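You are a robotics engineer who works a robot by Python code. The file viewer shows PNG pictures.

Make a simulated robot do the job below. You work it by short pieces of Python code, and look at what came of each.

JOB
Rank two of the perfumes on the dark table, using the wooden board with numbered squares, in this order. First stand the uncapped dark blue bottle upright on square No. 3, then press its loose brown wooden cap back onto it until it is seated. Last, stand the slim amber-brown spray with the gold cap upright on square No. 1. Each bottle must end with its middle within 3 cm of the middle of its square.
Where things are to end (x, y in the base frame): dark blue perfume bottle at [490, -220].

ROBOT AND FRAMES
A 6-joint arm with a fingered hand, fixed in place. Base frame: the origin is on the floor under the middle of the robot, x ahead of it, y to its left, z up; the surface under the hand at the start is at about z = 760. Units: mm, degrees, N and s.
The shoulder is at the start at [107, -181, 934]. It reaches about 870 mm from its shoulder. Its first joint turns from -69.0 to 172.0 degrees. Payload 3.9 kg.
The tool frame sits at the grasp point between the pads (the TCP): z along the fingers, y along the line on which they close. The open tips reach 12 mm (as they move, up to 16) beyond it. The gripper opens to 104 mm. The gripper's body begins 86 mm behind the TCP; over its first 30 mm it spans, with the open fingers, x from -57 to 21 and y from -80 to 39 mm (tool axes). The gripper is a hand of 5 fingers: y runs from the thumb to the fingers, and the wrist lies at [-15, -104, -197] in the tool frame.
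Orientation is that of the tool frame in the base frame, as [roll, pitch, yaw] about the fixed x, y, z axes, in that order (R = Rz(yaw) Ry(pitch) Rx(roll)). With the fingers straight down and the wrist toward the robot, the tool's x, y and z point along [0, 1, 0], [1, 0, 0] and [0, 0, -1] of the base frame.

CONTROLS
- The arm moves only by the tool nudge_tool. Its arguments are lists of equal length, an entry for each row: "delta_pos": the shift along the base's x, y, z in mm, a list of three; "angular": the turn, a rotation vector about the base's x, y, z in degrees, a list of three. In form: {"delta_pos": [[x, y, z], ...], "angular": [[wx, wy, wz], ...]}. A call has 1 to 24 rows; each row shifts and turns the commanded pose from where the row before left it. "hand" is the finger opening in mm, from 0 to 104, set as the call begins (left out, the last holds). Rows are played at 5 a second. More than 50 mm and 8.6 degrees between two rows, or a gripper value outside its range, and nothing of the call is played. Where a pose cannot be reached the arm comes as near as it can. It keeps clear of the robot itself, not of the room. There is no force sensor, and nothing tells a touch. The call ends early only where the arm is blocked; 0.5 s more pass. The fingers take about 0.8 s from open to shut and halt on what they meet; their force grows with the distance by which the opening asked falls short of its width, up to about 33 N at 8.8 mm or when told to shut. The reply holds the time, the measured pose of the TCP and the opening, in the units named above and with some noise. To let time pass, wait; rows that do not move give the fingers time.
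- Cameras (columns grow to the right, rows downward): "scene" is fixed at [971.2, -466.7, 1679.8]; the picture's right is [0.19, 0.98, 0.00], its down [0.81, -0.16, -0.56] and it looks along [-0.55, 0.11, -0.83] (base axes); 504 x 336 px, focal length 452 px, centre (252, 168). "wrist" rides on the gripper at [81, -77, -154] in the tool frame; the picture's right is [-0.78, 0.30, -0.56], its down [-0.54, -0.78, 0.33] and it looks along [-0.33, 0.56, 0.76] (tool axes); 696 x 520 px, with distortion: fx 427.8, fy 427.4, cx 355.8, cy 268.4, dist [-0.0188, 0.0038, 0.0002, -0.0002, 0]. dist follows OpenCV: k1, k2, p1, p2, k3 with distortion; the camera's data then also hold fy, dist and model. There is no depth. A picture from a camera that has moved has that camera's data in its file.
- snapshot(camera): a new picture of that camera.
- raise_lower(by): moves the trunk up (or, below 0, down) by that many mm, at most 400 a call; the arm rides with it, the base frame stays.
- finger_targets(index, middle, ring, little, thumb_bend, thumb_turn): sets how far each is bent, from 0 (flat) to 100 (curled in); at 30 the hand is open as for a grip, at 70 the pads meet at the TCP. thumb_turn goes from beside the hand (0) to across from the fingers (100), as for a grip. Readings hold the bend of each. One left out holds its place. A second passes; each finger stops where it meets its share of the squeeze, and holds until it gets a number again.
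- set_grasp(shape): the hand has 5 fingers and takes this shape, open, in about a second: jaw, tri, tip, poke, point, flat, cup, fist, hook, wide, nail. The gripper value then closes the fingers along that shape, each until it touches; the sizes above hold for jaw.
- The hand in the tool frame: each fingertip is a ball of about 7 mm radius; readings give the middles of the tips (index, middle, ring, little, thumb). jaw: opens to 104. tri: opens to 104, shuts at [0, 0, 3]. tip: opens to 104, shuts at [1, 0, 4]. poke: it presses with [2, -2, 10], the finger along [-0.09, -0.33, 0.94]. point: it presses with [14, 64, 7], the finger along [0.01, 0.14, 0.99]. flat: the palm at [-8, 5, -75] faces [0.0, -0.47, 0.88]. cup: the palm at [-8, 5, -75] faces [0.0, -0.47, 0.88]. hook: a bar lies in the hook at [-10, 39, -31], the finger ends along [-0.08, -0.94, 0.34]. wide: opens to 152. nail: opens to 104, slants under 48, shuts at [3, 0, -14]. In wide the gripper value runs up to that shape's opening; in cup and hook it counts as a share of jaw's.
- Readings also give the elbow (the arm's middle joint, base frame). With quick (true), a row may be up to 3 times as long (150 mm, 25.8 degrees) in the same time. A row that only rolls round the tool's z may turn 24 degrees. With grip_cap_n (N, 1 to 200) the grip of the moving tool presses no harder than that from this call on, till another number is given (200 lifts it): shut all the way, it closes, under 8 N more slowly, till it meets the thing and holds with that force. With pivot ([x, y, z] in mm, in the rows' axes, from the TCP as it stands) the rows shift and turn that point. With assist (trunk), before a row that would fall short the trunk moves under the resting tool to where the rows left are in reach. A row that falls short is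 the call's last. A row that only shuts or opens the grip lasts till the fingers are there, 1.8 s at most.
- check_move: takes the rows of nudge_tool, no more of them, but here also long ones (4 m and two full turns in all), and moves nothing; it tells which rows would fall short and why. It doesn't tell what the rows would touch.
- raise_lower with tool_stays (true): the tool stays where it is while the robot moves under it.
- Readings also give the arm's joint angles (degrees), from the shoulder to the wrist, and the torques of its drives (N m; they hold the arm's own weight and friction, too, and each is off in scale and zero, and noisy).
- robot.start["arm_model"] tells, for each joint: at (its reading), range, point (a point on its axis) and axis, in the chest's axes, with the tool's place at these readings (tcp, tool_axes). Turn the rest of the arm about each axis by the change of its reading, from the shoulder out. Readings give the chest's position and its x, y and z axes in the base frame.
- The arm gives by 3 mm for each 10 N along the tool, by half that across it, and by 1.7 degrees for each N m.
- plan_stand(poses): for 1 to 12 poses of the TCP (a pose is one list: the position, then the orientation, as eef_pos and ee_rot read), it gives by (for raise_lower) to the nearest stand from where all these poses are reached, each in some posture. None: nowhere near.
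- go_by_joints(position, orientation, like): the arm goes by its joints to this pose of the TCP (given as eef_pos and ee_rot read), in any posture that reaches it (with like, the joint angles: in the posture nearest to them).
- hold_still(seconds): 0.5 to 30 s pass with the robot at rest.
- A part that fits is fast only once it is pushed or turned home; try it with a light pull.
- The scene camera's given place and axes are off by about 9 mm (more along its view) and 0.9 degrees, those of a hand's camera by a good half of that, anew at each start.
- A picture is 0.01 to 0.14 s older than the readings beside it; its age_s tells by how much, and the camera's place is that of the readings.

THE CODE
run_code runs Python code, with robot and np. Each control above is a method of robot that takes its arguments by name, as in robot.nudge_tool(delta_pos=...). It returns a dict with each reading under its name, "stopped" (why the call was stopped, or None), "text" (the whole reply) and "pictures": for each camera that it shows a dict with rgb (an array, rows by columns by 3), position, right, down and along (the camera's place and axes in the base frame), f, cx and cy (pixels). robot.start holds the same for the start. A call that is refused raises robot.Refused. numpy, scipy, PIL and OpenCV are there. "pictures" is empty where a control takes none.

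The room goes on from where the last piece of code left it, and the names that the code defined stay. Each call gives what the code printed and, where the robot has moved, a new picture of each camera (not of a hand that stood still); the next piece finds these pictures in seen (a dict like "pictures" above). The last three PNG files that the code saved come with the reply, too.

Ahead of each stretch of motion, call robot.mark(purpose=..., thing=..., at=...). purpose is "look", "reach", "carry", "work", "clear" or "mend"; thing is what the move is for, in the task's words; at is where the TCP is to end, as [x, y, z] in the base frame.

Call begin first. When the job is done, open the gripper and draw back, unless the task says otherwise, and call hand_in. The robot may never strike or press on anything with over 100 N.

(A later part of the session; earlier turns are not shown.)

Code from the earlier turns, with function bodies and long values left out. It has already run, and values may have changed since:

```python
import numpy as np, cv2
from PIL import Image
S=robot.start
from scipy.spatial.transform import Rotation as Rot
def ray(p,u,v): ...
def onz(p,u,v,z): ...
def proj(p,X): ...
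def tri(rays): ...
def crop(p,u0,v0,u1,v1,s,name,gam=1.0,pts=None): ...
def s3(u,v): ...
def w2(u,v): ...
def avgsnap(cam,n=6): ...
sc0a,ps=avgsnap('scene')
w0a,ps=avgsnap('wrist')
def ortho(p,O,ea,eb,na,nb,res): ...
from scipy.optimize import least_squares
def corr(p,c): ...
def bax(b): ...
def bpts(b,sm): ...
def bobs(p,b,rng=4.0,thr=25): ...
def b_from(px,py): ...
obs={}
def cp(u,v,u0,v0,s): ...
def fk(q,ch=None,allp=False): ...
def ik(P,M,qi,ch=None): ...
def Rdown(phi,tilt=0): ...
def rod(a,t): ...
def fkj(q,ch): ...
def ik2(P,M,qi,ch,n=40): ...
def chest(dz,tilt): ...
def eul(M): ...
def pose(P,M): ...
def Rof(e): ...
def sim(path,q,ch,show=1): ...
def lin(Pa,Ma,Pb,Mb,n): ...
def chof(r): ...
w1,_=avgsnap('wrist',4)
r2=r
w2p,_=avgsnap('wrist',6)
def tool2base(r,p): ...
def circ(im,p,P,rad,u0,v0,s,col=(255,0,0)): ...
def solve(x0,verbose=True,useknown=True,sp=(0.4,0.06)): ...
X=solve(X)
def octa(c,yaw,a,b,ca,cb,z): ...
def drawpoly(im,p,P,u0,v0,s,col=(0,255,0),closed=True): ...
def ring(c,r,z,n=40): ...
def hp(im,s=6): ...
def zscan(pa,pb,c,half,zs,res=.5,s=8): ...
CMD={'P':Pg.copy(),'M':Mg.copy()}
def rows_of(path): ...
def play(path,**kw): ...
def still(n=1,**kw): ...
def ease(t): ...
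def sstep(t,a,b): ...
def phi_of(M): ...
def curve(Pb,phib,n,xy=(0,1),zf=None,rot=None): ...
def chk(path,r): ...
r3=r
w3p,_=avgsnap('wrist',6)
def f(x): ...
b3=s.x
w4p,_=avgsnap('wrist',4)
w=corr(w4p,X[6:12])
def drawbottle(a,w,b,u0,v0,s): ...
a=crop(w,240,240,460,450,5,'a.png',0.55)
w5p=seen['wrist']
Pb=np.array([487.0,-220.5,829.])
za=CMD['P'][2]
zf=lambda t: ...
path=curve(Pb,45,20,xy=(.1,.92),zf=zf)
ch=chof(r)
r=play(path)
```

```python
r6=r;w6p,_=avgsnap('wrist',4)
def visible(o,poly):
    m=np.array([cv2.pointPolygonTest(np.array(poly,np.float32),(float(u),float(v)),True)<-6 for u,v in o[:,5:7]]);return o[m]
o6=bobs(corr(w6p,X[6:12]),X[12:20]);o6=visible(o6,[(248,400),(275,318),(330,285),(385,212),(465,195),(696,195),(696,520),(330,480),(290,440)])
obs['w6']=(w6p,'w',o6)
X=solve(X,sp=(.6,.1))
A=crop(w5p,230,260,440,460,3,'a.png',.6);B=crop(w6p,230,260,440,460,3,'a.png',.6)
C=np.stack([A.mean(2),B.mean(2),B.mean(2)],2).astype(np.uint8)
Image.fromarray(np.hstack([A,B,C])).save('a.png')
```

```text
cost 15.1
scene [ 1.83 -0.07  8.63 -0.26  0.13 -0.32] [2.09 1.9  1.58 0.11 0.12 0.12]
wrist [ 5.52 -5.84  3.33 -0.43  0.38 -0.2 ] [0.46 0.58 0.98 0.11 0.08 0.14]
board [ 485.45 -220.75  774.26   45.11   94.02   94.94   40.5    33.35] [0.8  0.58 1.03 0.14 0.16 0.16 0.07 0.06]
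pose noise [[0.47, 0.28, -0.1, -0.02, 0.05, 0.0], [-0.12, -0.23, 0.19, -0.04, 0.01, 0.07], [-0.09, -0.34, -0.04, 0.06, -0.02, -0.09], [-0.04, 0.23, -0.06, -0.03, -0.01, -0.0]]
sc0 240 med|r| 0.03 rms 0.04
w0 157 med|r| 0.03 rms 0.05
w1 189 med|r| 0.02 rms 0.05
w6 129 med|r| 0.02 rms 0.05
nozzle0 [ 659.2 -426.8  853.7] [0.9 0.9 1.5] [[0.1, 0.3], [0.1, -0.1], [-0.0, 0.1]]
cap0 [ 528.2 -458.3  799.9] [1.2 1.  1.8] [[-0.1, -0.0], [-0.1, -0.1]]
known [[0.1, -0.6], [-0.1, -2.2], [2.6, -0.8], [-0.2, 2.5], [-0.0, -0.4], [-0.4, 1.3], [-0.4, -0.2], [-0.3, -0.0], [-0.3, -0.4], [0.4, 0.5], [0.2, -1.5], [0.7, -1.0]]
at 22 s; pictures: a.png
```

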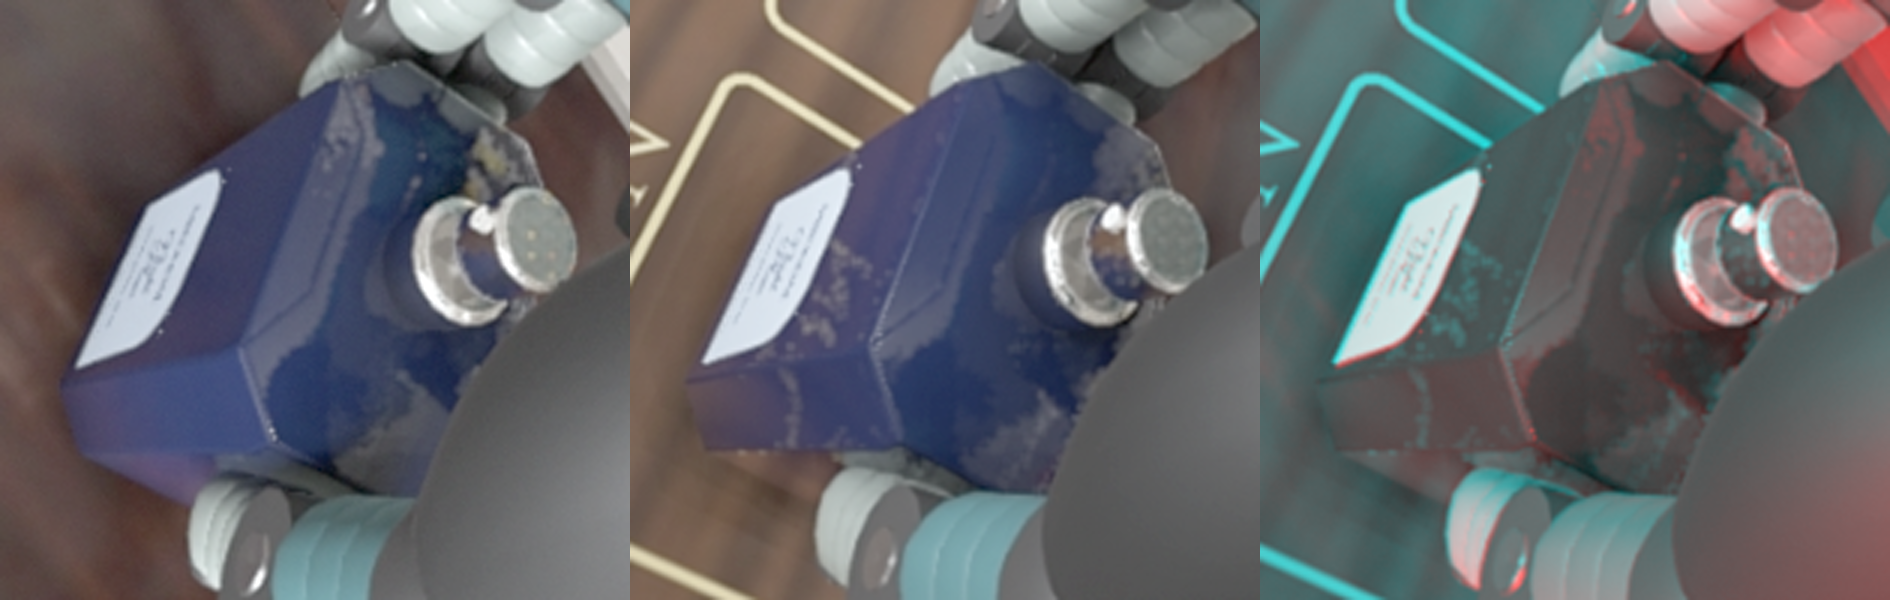

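```python
r=play(curve([487.0,-220.5,819.3],45,3));print(r['joint torques']);r7=r;w7p=r['pictures']['wrist']
robot.mark(purpose="clear",thing="dark blue bottle",at=[487,-220,819])
r=still(1,hand=85);print(r['fingertips'],r['joint torques'])
```

```text
t 23.8 stopped None pos [486.5, -219.7, 817.6] err [-0.5  0.8 -1.7] [0.14 0.14 0.1 ] gap 45.2 q [17.4, 14.4, 0.0, 108.7, 39.0, -91.9, -32.7] elbow [133.2, -261.6, 902.5]
[8.04, 4.08, -0.13, 6.58, -0.38, 0.8, -0.04]
Traceback (most recent call last):
  File "code29", line 2, in <module>
    r=play(curve([487.0,-220.5,819.3],45,3));print(r['joint torques']);r7=r;w7p=r['pictures']['wrist']
                                                                                ~~~~~~~~~~~~~^^^^^^^^^
KeyError: 'wrist'
at 24 s; pictures: scene, wrist
```

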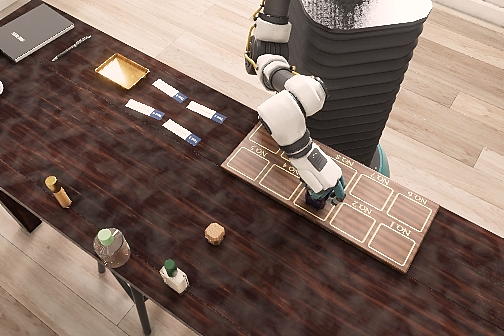

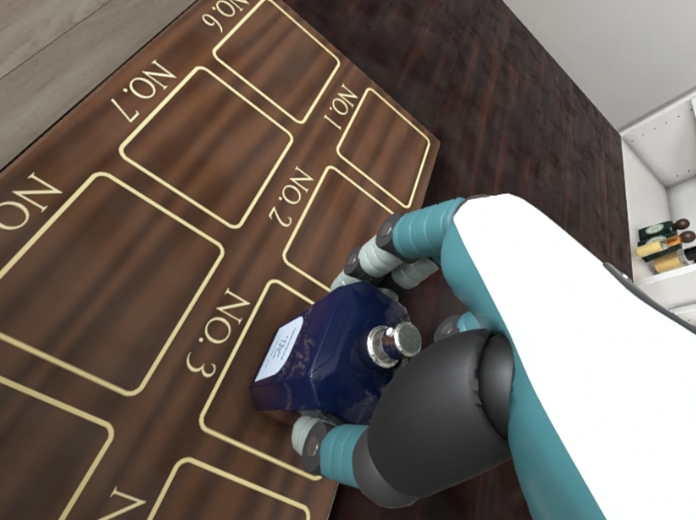

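```python
handpoly=[(248,400),(275,318),(330,285),(385,212),(465,195),(696,195),(696,520),(330,480),(290,440)]
def boardpose(p,poly=handpoly):
    # camera pose from the board's lines; returns the corrected picture and the tool pose that follows
    q=corr(p,X[6:12]);b=X[12:20]
    for _ in range(2):
        o=visible(bobs(q,b),poly);q0_=q
        s=least_squares(lambda c:((proj(corr(q0_,c),bpts(b,o[:,:5]))-o[:,5:7])*o[:,7:9]).sum(1),np.zeros(6),loss='soft_l1',f_scale=.2)
        q=corr(q0_,s.x)
    Rc=np.stack([q['right'],q['down'],q['along']],1);M=Rc@MR.T
    return q,q['position']-M@MP,M,len(o),np.median(abs(s.fun)).round(3)
def mount(p,r):
    q=corr(p,X[6:12]);M=Rof(r['ee_rot']);return (q['position']-r['eef_pos'])@M,M.T@np.stack([q['right'],q['down'],q['along']],1)
ms=[mount(p,rr) for p,rr in((w0a,S),(w2p,r2),(w3p,r3),(w6p,r6))];print([m[0].round(2) for m in ms])
MP=np.mean([m[0] for m in ms],0);MR=Rot.from_matrix([m[1] for m in ms]).mean().as_matrix()
w7p,_=avgsnap('wrist',4)
for p in(w6p,w7p):
    q,P,M,n,e=boardpose(p);print(P.round(2),eul(M).round(2),n,e)
robot.mark(purpose="clear",thing="dark blue bottle",at=[487,-220,819])
r=still(1,hand=85);print(r['fingertips'],r['joint torques'])
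```

```text
[array([  79.61,  -69.68, -156.04]), array([  79.19,  -68.54, -154.35]), array([  79.29,  -69.41, -156.57]), array([  80.98,  -69.75, -156.16])]
[ 485.77 -220.43  829.43] [-179.94   -0.14  135.06] 129 0.023
[ 485.66 -220.38  819.61] [179.99  -0.14 134.93] 126 0.024
t 25.3 stopped None pos [486.5, -219.7, 817.1] err [-0.5  0.8 -2.2] [0.07 0.21 0.1 ] gap 87.1 q [17.4, 14.4, 0.0, 108.6, 39.0, -91.9, -32.7] elbow [133.2, -261.6, 902.5]
[[8.7, 49.0, 3.7], [-8.7, 50.1, 4.0], [-24.4, -7.0, -55.6], [-36.7, -8.1, -62.8], [0.0, -50.9, 2.9]] [8.28, 4.36, -0.11, 6.94, -0.3, 0.73, 0.02]
at 25 s; pictures: scene, wrist
```

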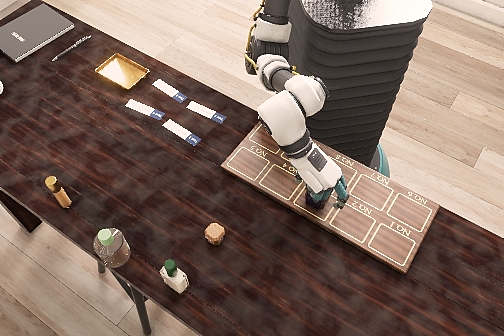

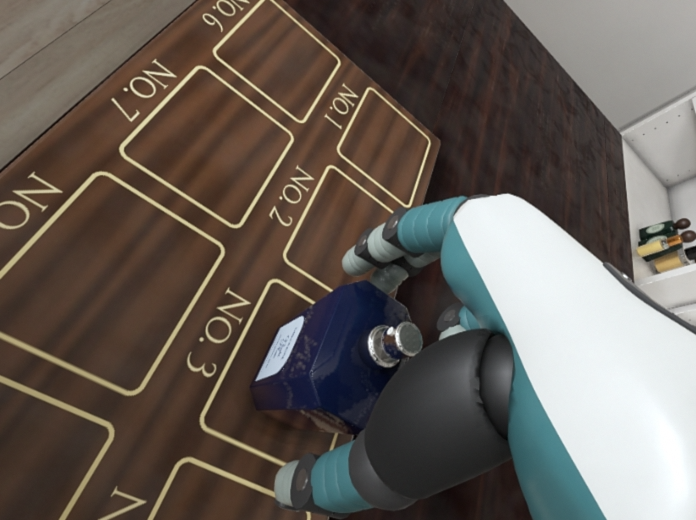

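```python
r8=r;w8p,_=avgsnap('wrist',6)
w8,P8,M8,n,e=boardpose(w8p);print(P8.round(2),eul(M8).round(2),n,e)
crop(w8,350,305,440,385,12,'a.png',0.8)
sc=corr(sc0a,X[:6]);wA=corr(w0a,X[6:12]);wB=corr(w1,X[6:12])
ims=[]
for p,(u0,v0,s) in((sc,(198,215,16)),(wA,(287,218,9)),(wB,(226,277,13))):
    n=int(560/s)+1;a=crop(p,u0,v0,u0+n,v0+n,s,'b.png',.8)[:560,:560].copy()
    for z,hw,cc,col in((799.5,15.5,6.5,(0,255,0)),(794,18.5,7.5,(255,0,0)),(761.5,15.5,6.5,(0,128,255))):drawpoly(a,p,octa([528.2,-458.3],42,hw,hw,cc,cc,z),u0,v0,s,col)
    ims.append(a)
Image.fromarray(np.hstack(ims)).save('b.png')
```

```text
[ 485.56 -220.42  819.12] [-179.97   -0.18  134.92] 124 0.024
at 25 s; pictures: a.png, b.png
```

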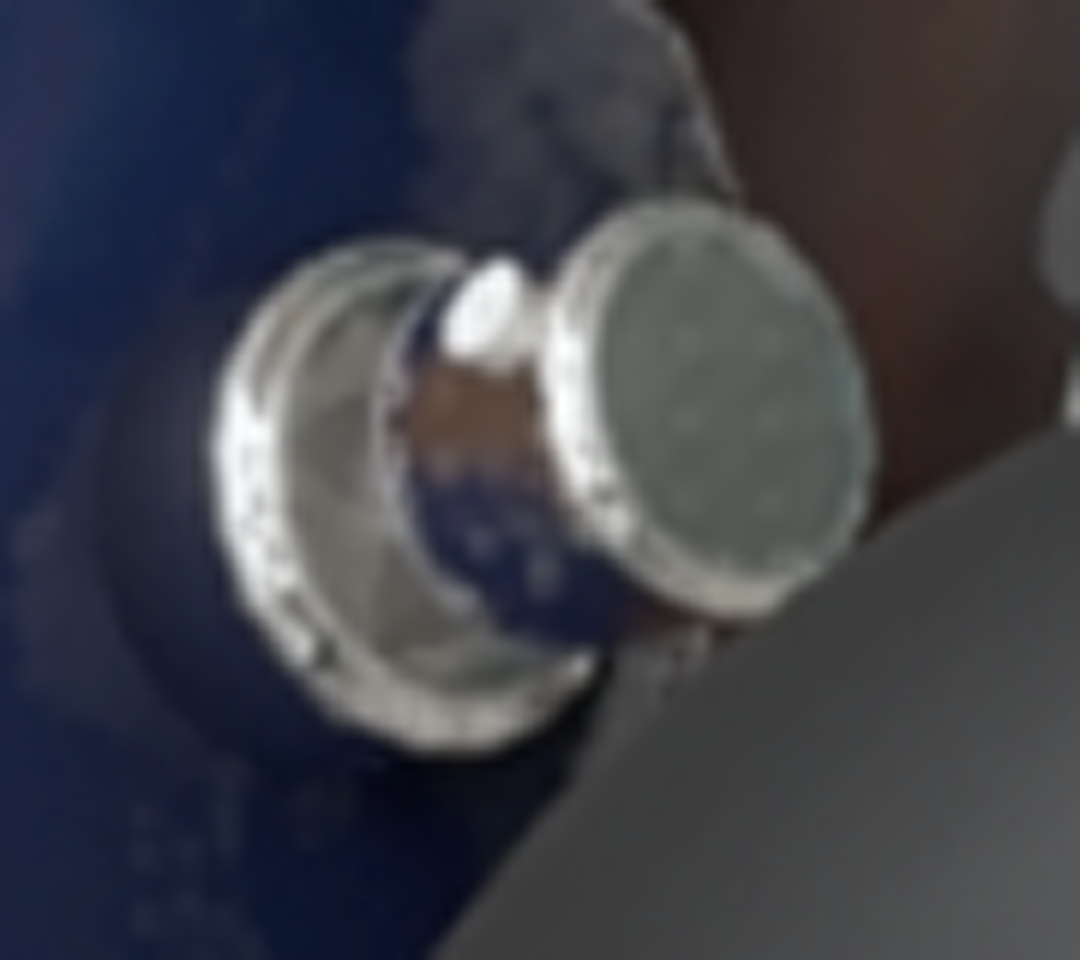

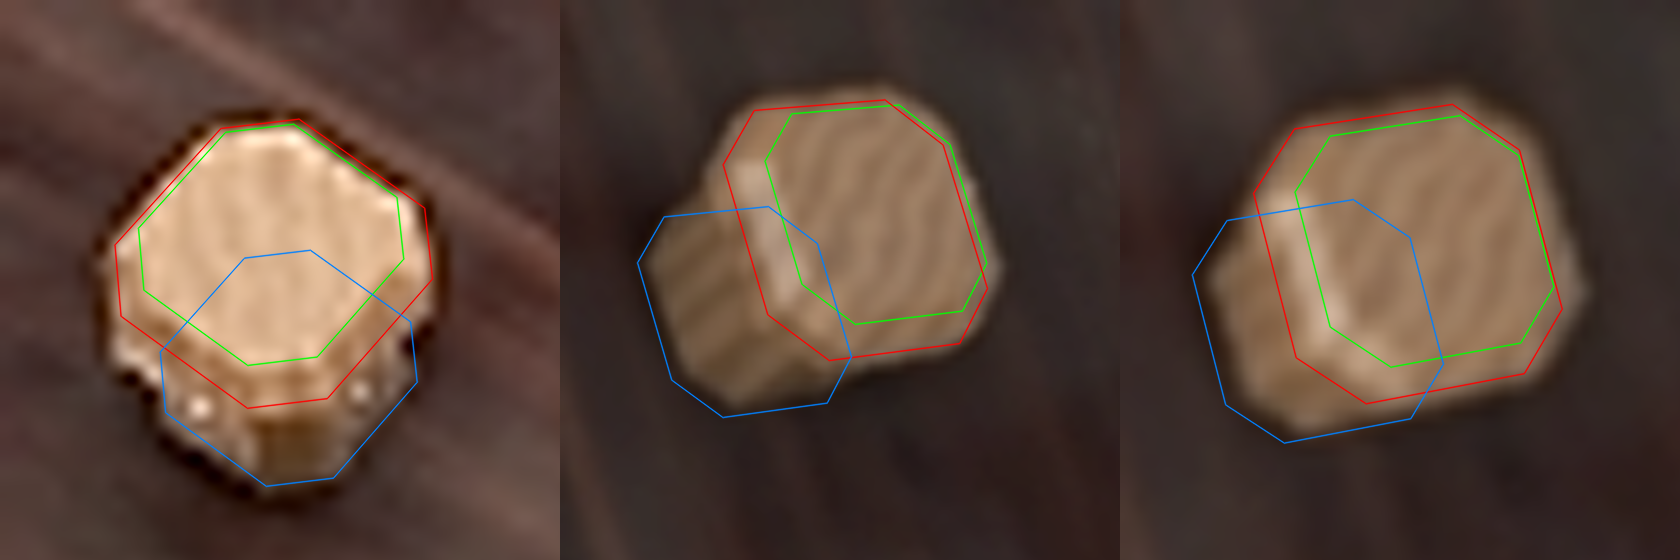

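```python
robot.mark(purpose="reach",thing="brown wooden cap",at=[528,-458,783])
Pb=np.array([528.5,-458.3,845.]);za=CMD['P'][2]
zf=lambda t: za+(895-za)*sstep(t,0,.36)+(Pb[2]-895)*sstep(t,.6,1)
path=curve(Pb,42,16,xy=(.22,.97),zf=zf);chk(path,r)
print([((np.array([486,-221,864.5])-p)@m).round(0).tolist() for p,m in path[:9]])
r=play(path,hand=85);print(r['fingertips'])
```

```text
max step 30.1 0.4
every row is in reach
fingertips at the last pose, as now bent (base frame): [[559.0, -419.0, 841.0], [571.0, -431.0, 841.0], [540.0, -481.0, 901.0], [547.0, -491.0, 908.0], [490.0, -492.0, 842.0]]
[[0.0, -1.0, -39.0], [0.0, -1.0, -24.0], [0.0, -1.0, -5.0], [1.0, -0.0, 14.0], [9.0, 5.0, 27.0], [22.0, 14.0, 30.0], [41.0, 27.0, 30.0], [63.0, 42.0, 30.0], [88.0, 57.0, 30.0]]
t 29.0 stopped None pos [528.5, -457.2, 844.9] err [ 0.   1.1 -0.1] [ 0.07 -0.07  0.3 ] gap 87.1 q [33.6, 41.9, 0.0, 72.9, 66.4, -84.0, -51.2] elbow [176.5, -403.7, 1007.0]
[[8.7, 49.0, 3.7], [-8.7, 50.1, 4.0], [-25.3, -7.1, -55.3], [-35.8, -8.5, -61.5], [0.0, -50.9, 2.9]]
at 29 s; pictures: scene, wrist
```

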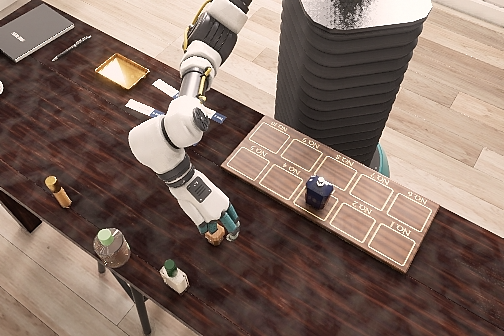

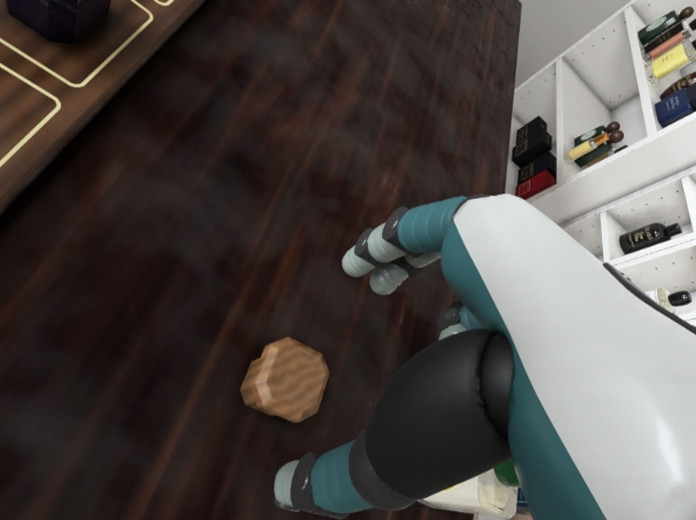

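```python
r9=r;w9p,_=avgsnap('wrist',6);s9p,_=avgsnap('scene',6)
w9=corr(w9p,X[6:12]);sc9=corr(s9p,X[:6])
crop(w9,232,328,338,430,10,'a.png',0.9)
crop(sc9,295,165,345,220,18,'b.png',0.7)
print(mount(w9p,r9)[0])
```

```text
[  79.1728075   -68.75447817 -155.71172777]
at 29 s; pictures: a.png, b.png
```

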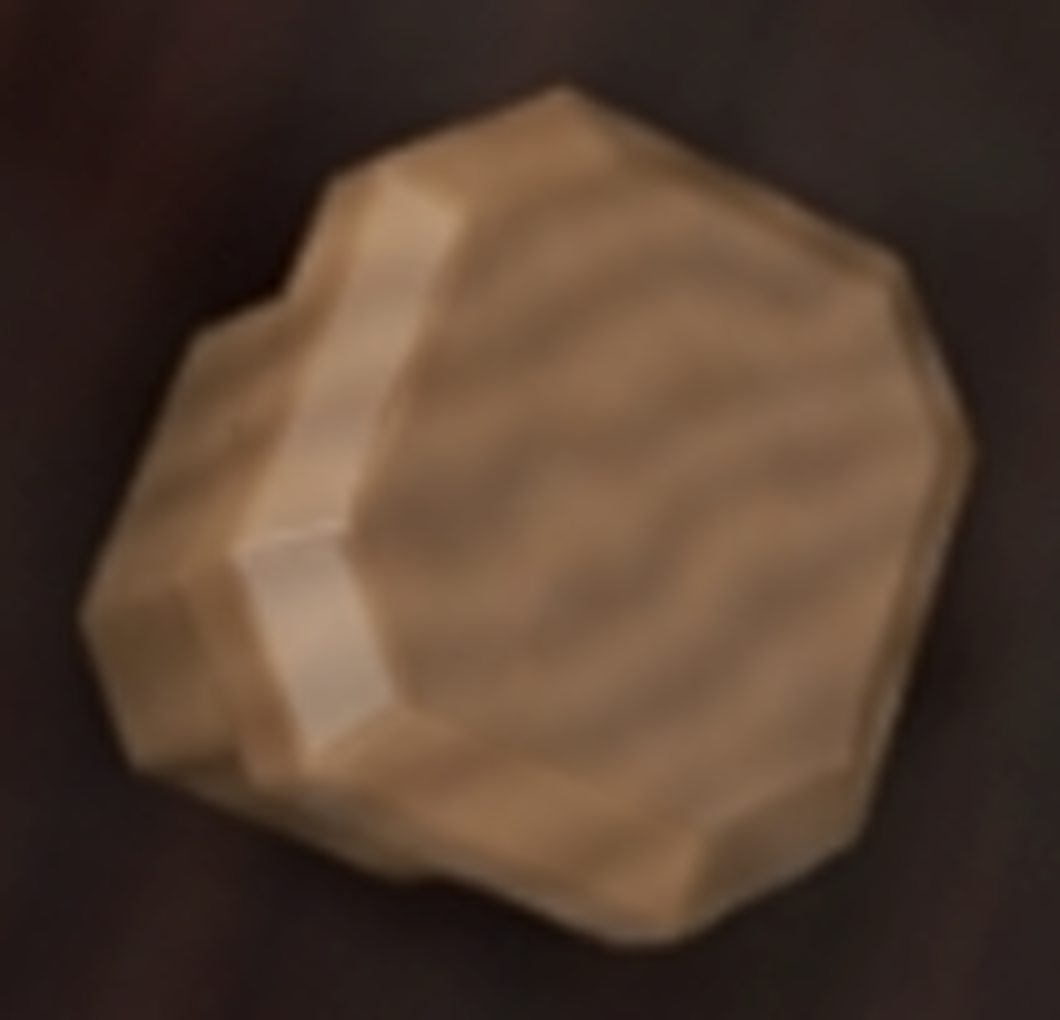

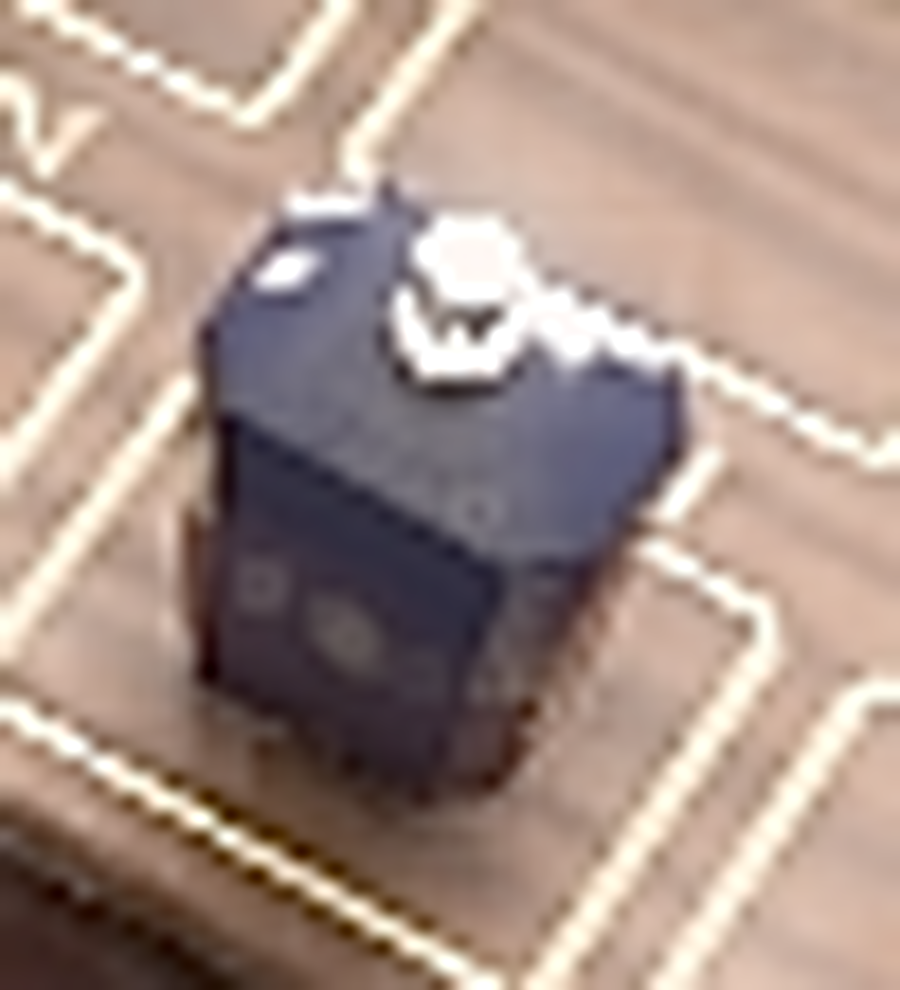

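```python
capL=[{0:(468,212),1:(622,145),2:(888,292),3:(940,440),4:(850,765),5:(700,832),6:(397,703),7:(347,527)},
{0:(385,170),1:(565,85),2:(903,262),3:(976,450),4:(860,835),5:(680,940),6:(305,770),7:(235,550)},
{0:(328,185),7:(183,575),6:(250,780),5:(612,945)},{0:(197,340),7:(80,612),6:(133,770),5:(395,880)}]
def capm(x):
    k=x[3];return [octa(x[:2],x[2],h,h,k*h,k*h,z) for h,z in((x[4],x[5]),(x[6],x[7]),(x[6],x[8]),(x[9],761.5))]
def f(x):
    m=capm(x);r=[proj(w9,m[i][k])[0]-cp(*v,232,328,10) for i in range(4) for k,v in capL[i].items()]
    c=np.r_[x[:2],x[5]];r+=[proj(sc,c)[0]-cp(585,226,150,205,9),proj(wA,c)[0]-cp(292,918,280,110,7)]
    return np.concatenate(r)
s=least_squares(f,[528,-458,42,.4,15,800,19,796,790,14]);cm=s.x;print(cm.round(2),s.fun.round(1))
a=crop(w9,232,328,338,430,10,'a.png',0.9)
for m in capm(cm):drawpoly(a,w9,m,232,328,10)
Image.fromarray(a).save('a.png')
N,e=tri([ray(w8,*cp(728,402,350,305,12)),ray(sc9,*cp(467,252,295,165,18))]);print('nozzle',N.round(1),e)
a=crop(w8,350,305,440,385,12,'b.png',0.8)
for rr,dz,col in((5.2,0,(0,255,0)),(6,1,(255,0,0)),(8.2,12.5,(255,128,0)),(8.2,19.5,(255,128,0))):drawpoly(a,w8,ring(N,rr,N[2]-dz),350,305,12,col)
Image.fromarray(a).save('b.png')
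```

```text
[ 530.3  -459.17   45.07    0.42   15.05  799.16   18.76  795.15  787.83   14.66] [-0.1 -0.1 -0.8  0.8 -0.4 -0.1  0.6  1.  -0.3 -0.1  0.5  0.7  1.1  0.4 -0.4  0.4  0.3 -1.3  0.5  0.3 -0.3 -0.3 -0.1  0.1 -0.5  0.1 -0.1 -0.8  0.4  0.1 -0.6
  0.2  0.3 -0.1 -1.  -0.5  0.1  0.3  0.2 -0.6 -0.2 -0.4 -0.2  0.3  0.  -0.5 -0.  -0.3 -0.4  1.1  1.5 -0.3]
nozzle [ 483.6 -220.4  865.7] [np.float64(0.21956330470794777), np.float64(0.2195633047079262)]
at 29 s; pictures: a.png, b.png
```

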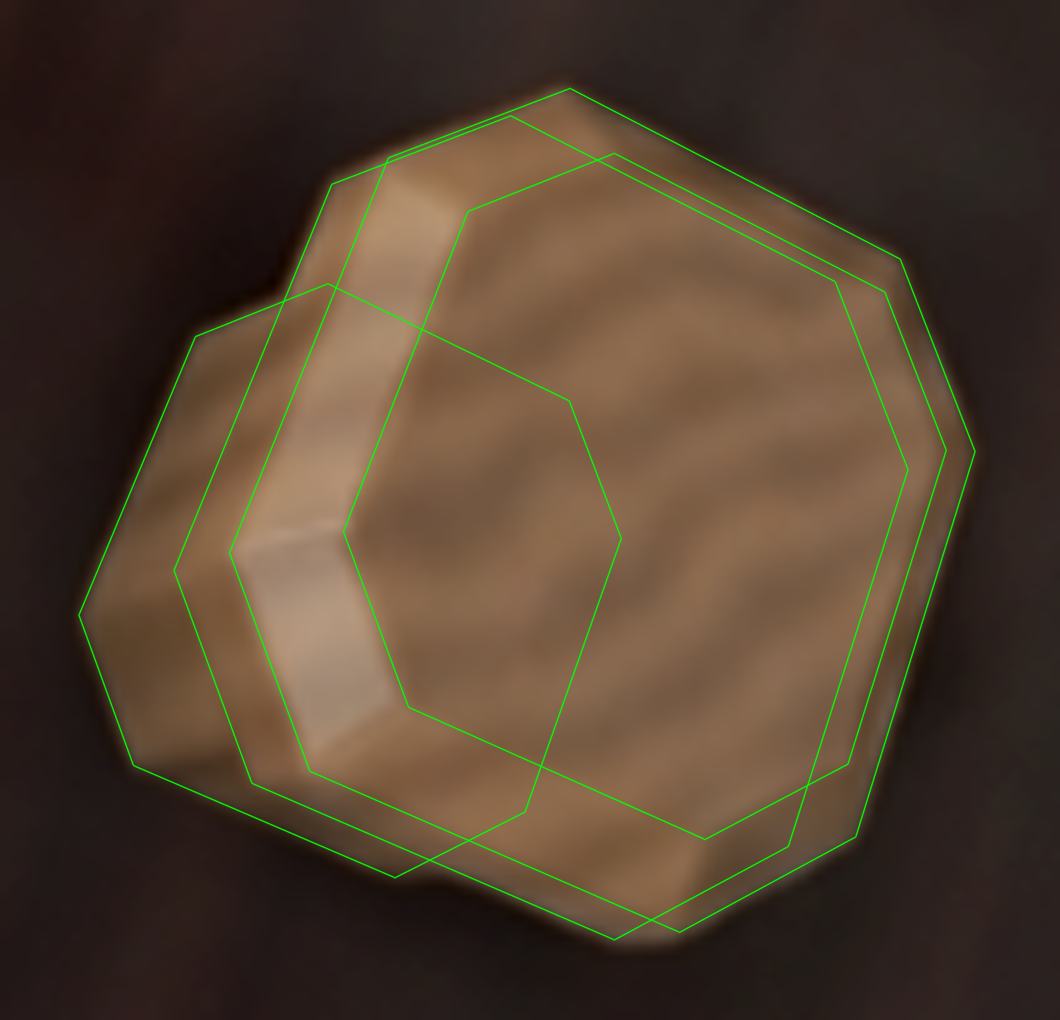

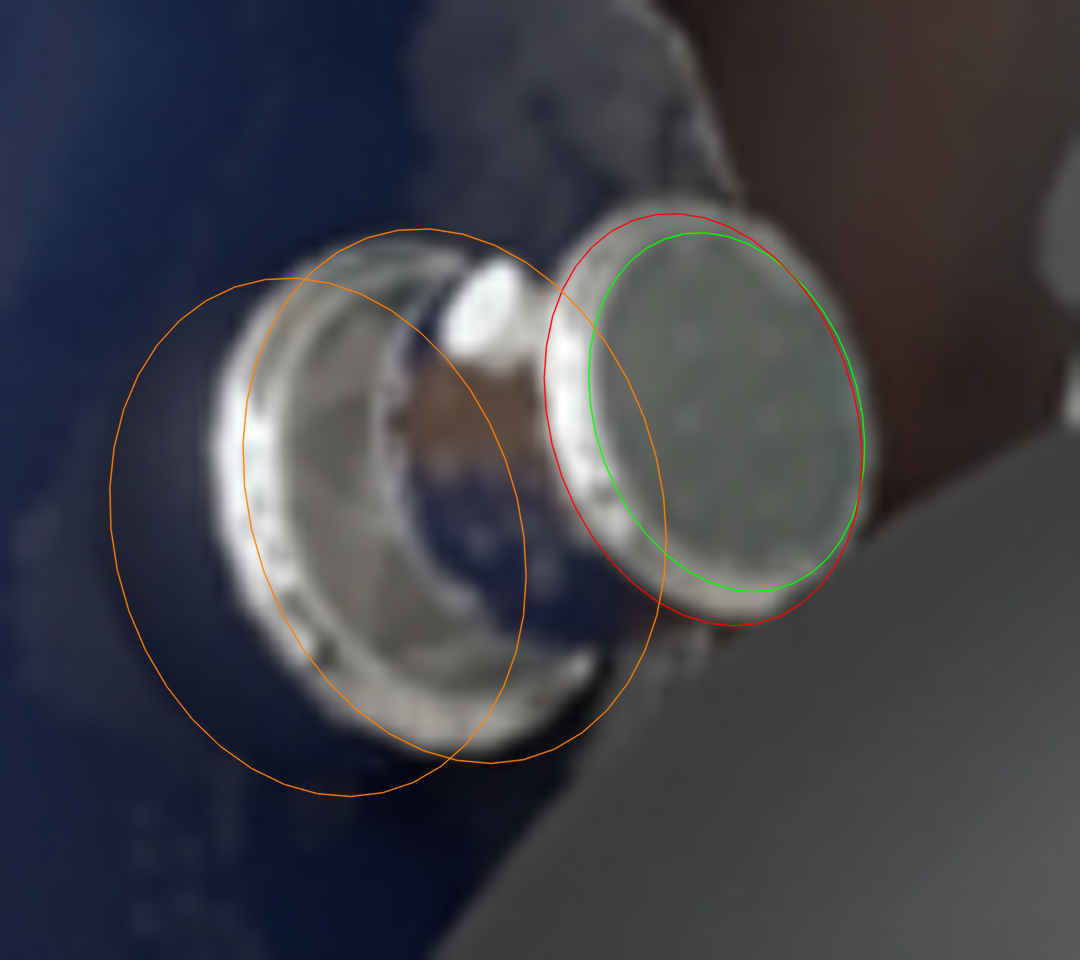

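```python
path=curve([529.5,-459.5,781.5],45,6,xy=(0,.6));chk(path,r)
r=play(path,hand=66);print(r['fingertips'])
```

```text
max step 15.3 1.2
every row is in reach
fingertips at the last pose, as now bent (base frame): [[557.0, -418.0, 777.0], [571.0, -430.0, 777.0], [542.0, -482.0, 836.0], [548.0, -491.0, 843.0], [493.0, -495.0, 778.0]]
t 31.1 stopped None pos [530.1, -458.7, 779.0] err [ 0.6  0.8 -2.5] [-0.21  0.35  0.1 ] gap 65.6 q [36.0, 37.2, 0.0, 59.9, 63.4, -80.5, -63.5] elbow [192.5, -379.6, 1000.2]
[[9.0, 40.9, 4.1], [-9.4, 39.6, 4.3], [-25.3, -7.1, -55.3], [-36.9, -8.5, -62.1], [0.1, -41.2, 2.9]]
at 31 s; pictures: scene, wrist
```

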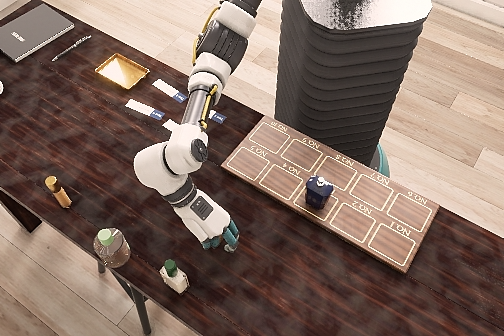

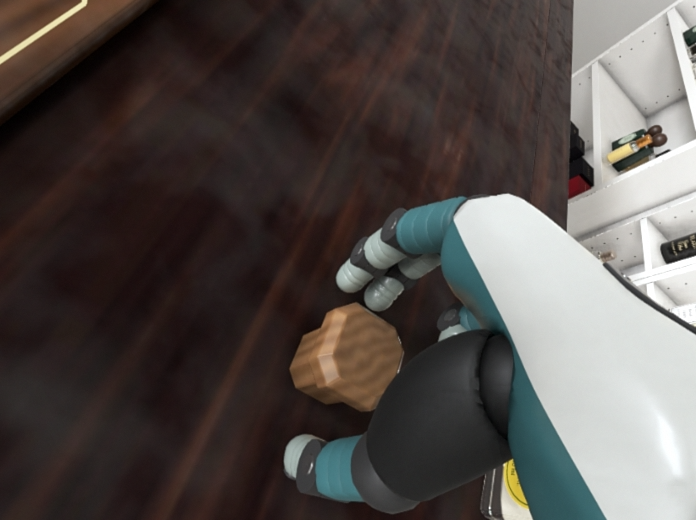

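```python
r10=r;w10p,_=avgsnap('wrist',6)
def toolcam(p):
    q=dict(p);q['position']=MP.copy();q['right'],q['down'],q['along']=MR.T;return q
# cap model in its own frame: origin at the middle of its bottom, z up
capM=[m-[0,0,761.5] for m in capm(np.r_[0,0,0,cm[3:]])]
R0=np.array([[0,1,0],[1,0,0],[0,0,-1.]])   # cap frame -> tool frame
def capin(x): 
    R=Rot.from_rotvec(np.radians(x[3:6])).as_matrix()@R0
    return [m@R.T+x[:3] for m in capM]
tc=toolcam(w10p)
a=crop(tc,280,292,415,420,8,'a.png',0.9)
Image.fromarray(a).save('b.png')
for m in capin(np.array([0,0,20,0,0,0.])):drawpoly(a,tc,m,280,292,8)
Image.fromarray(a).save('a.png')
```

```text
at 31 s; pictures: b.png, a.png
```

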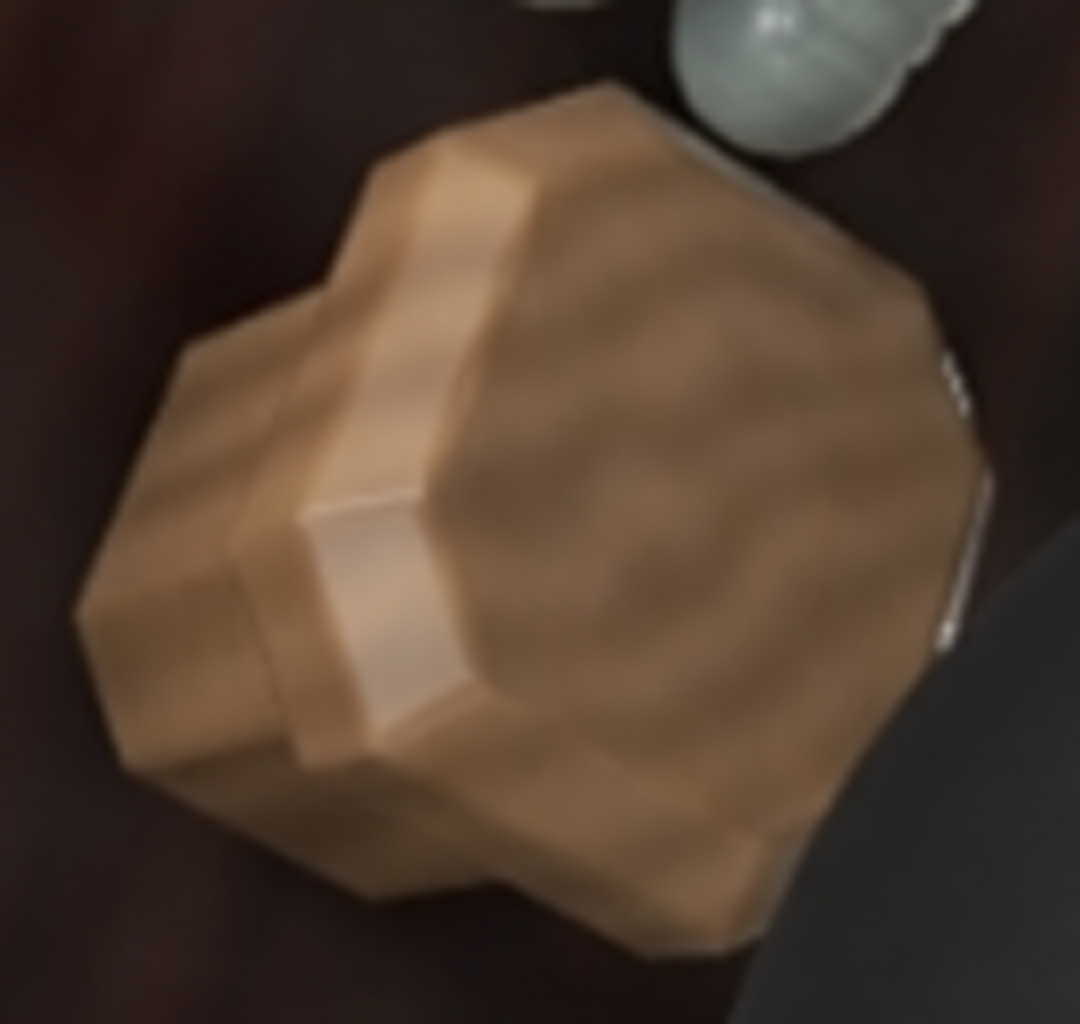

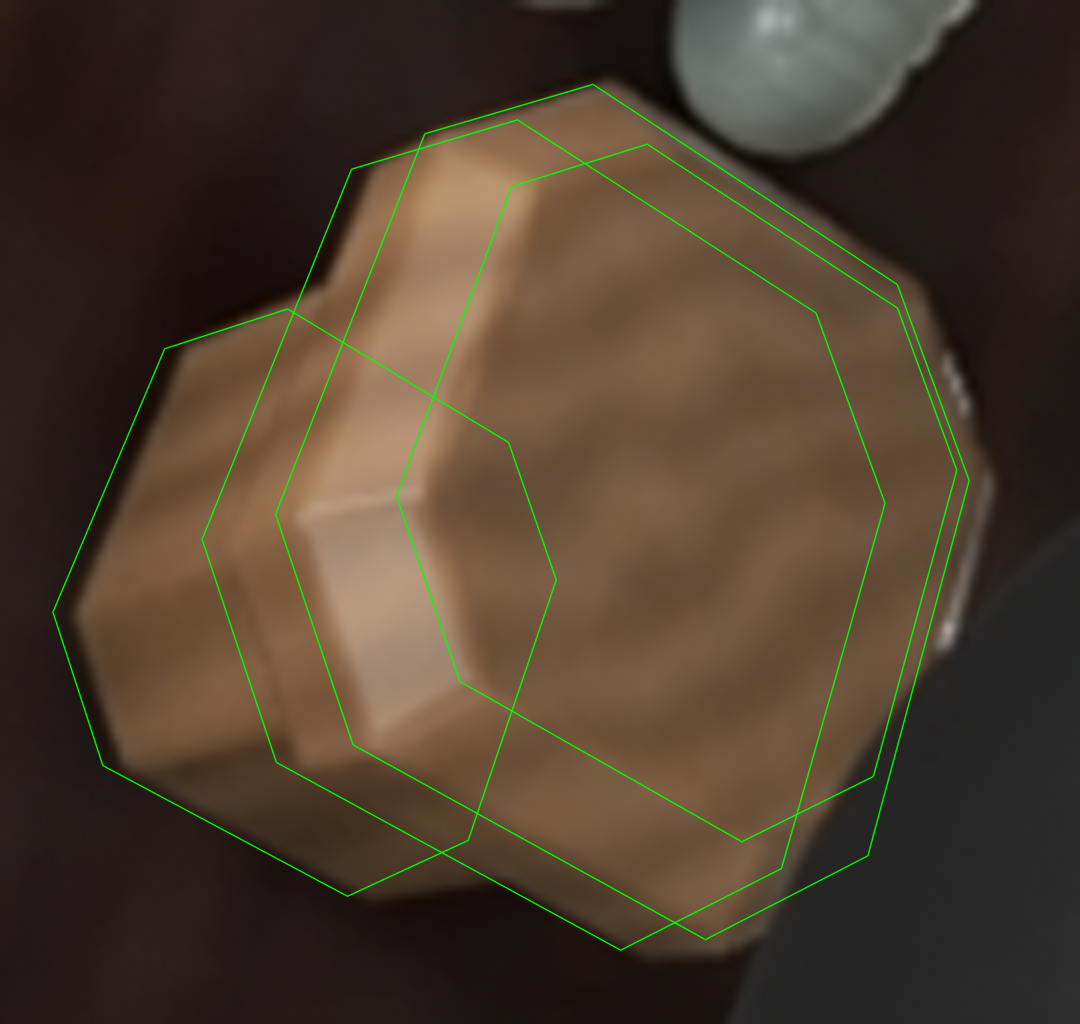

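```python
r=still(1,hand=0,grip_cap_n=25);print(r['fingertips'],r['bend'],r['joint torques']);r11=r
w11p,_=avgsnap('wrist',6);tc=toolcam(w11p)
a=crop(tc,280,292,415,420,8,'a.png',0.9)
for m in capin(np.array([-.6,.3,19,0,0,0.])):drawpoly(a,tc,m,280,292,8)
Image.fromarray(a).save('a.png')
```

```text
t 33.3 stopped None pos [530.1, -458.8, 778.9] err [ 0.6  0.7 -2.6] [-0.14  0.42  0.1 ] gap 21.0 q [36.0, 37.2, 0.0, 59.9, 63.4, -80.6, -63.5] elbow [192.5, -379.6, 1000.2]
[[9.4, 15.9, 4.4], [-8.3, 16.2, 3.6], [-25.5, -6.8, -58.3], [-36.0, -8.5, -64.7], [0.2, -22.1, 2.6]] [63.0, 63.0, 97.0, 97.0, 60.0, 100.0] [9.88, 11.59, -0.16, 6.51, -0.14, 0.38, 0.03]
at 33 s; pictures: scene, wrist, a.png
```

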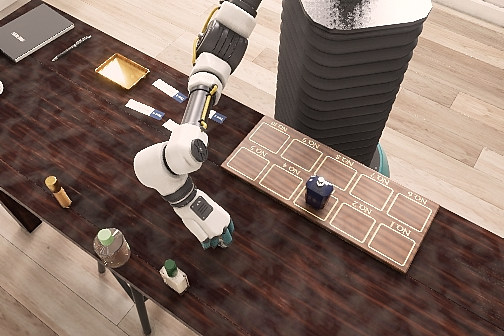

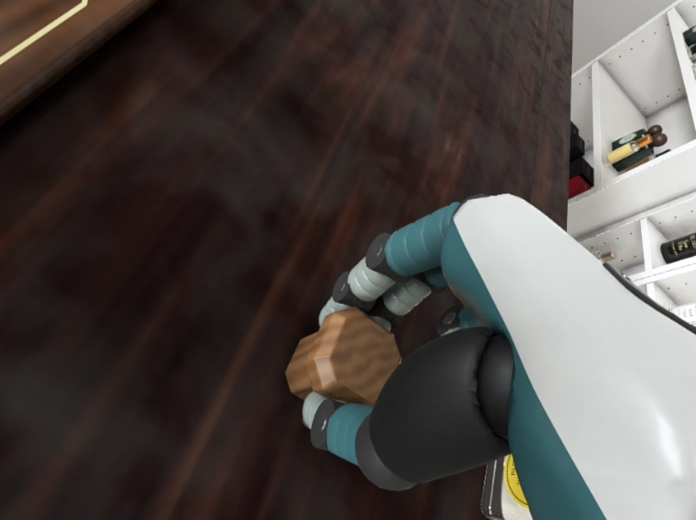

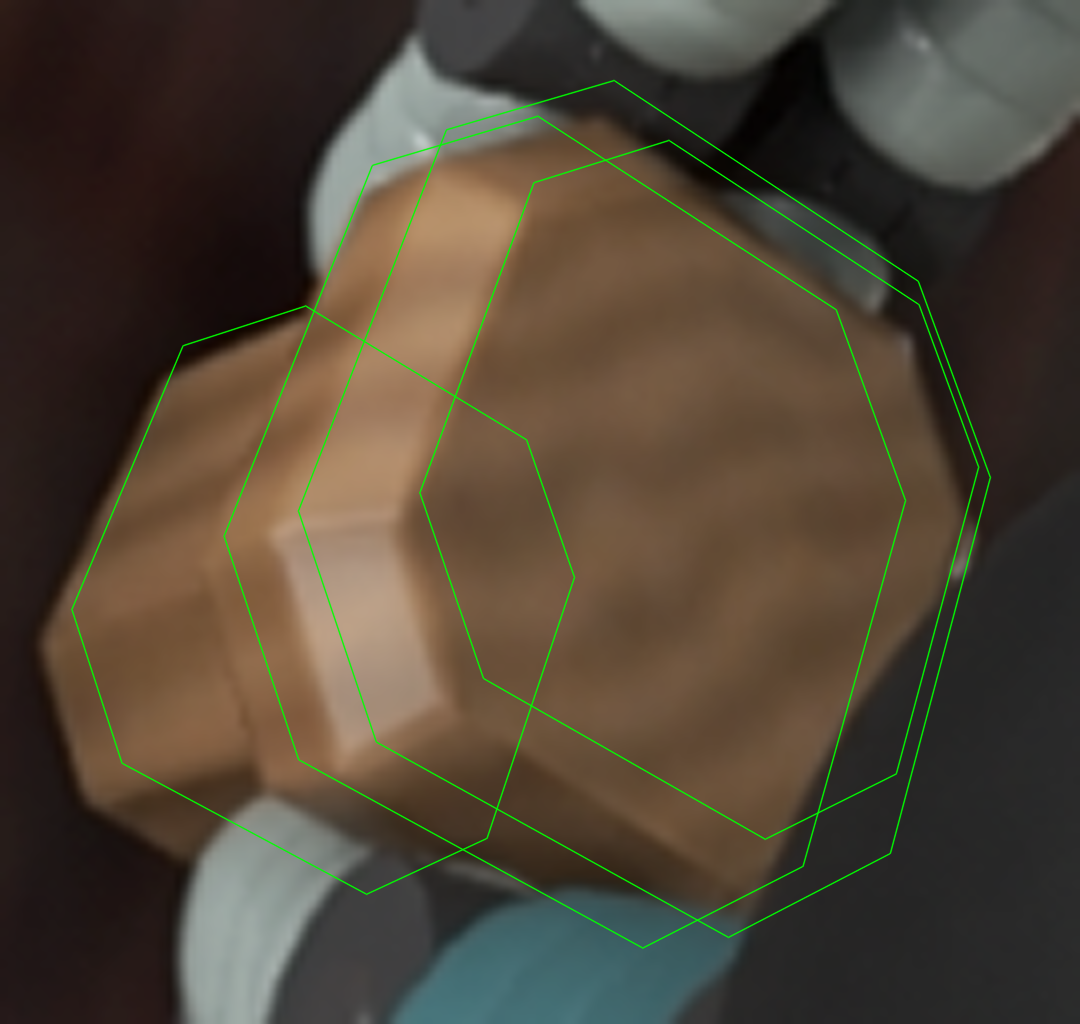

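```python
robot.mark(purpose="carry",thing="brown wooden cap",at=[487,-218,900])
Pb=np.array([486.8,-218.0,900.]);za=CMD['P'][2]
zf=lambda t: za+(908-za)*sstep(t,0,.62)+(Pb[2]-908)*sstep(t,.72,1)
path=curve(Pb,45,16,xy=(.1,.95),zf=zf);chk(path,r)
print([((np.array([483.6,-220.4,865.7])-p)@m).round(0).tolist() for p,m in path[6:]])
r=play(path);print(r['fingertips'],r['joint torques'])
```

```text
max step 30.3 0.0
every row is in reach
fingertips at the last pose, as now bent (base frame): [[491.0, -200.0, 896.0], [504.0, -213.0, 896.0], [499.0, -240.0, 958.0], [506.0, -249.0, 964.0], [471.0, -233.0, 897.0]]
[[132.0, 88.0, 16.0], [110.0, 73.0, 30.0], [88.0, 57.0, 39.0], [66.0, 42.0, 42.0], [46.0, 28.0, 42.0], [29.0, 16.0, 42.0], [15.0, 6.0, 40.0], [5.0, -1.0, 38.0], [1.0, -4.0, 35.0], [1.0, -4.0, 34.0]]
t 36.8 stopped None pos [485.5, -218.6, 900.1] err [-1.3 -0.6  0.1] [0.21 0.07 0.1 ] gap 18.1 q [23.8, 17.0, 0.0, 116.0, 43.4, -102.4, -24.2] elbow [163.6, -278.4, 920.2]
[[8.2, 15.9, 3.5], [-9.8, 16.1, 4.2], [-24.3, -3.3, -66.3], [-36.9, -5.5, -70.0], [-0.2, -21.2, 3.2]] [8.69, 5.31, -0.05, 6.26, -0.23, 0.9, 0.01]
at 37 s; pictures: scene, wrist
```

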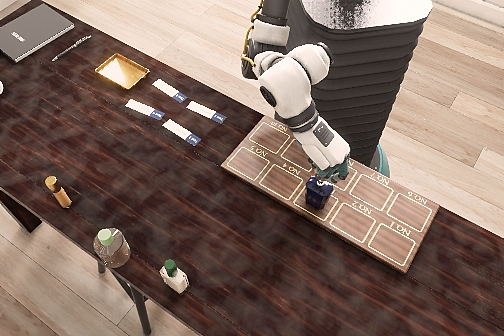

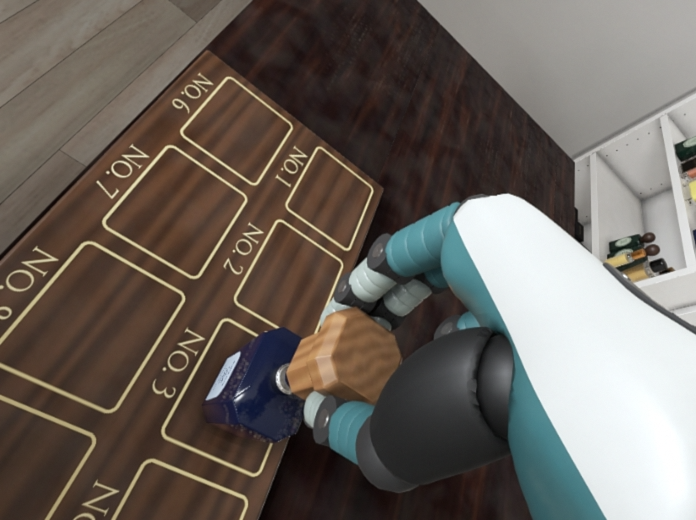

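```python
r12=r;w12p,_=avgsnap('wrist',8);s12p,_=avgsnap('scene',6)
poly12=[(198,410),(225,350),(280,325),(325,305),(370,235),(460,195),(696,195),(696,520),(330,470),(270,448),(225,432)]
w12,P12,M12,n,e=boardpose(w12p,poly12);print(P12.round(2),eul(M12).round(2),n,e)
a=crop(w12,275,298,410,412,9,'a.png',0.9)
a=crop(w12,195,315,325,450,8,'b.png',0.6)
for rr,dz,col in((6,1,(255,0,0)),(8.2,13,(255,128,0)),(8.2,20,(255,128,0))):drawpoly(a,w12,ring(N,rr,N[2]-dz),195,315,8,col)
drawpoly(a,w12,octa(N,45,28.1,19.5,8,8,N[2]-25.3),195,315,8)
Image.fromarray(a).save('b.png')
crop(s12p,298,150,358,215,16,'c.png',0.7)
```

```text
[ 485.57 -218.74  900.36] [179.87  -0.26 135.01] 137 0.021
at 37 s; pictures: a.png, b.png, c.png
```

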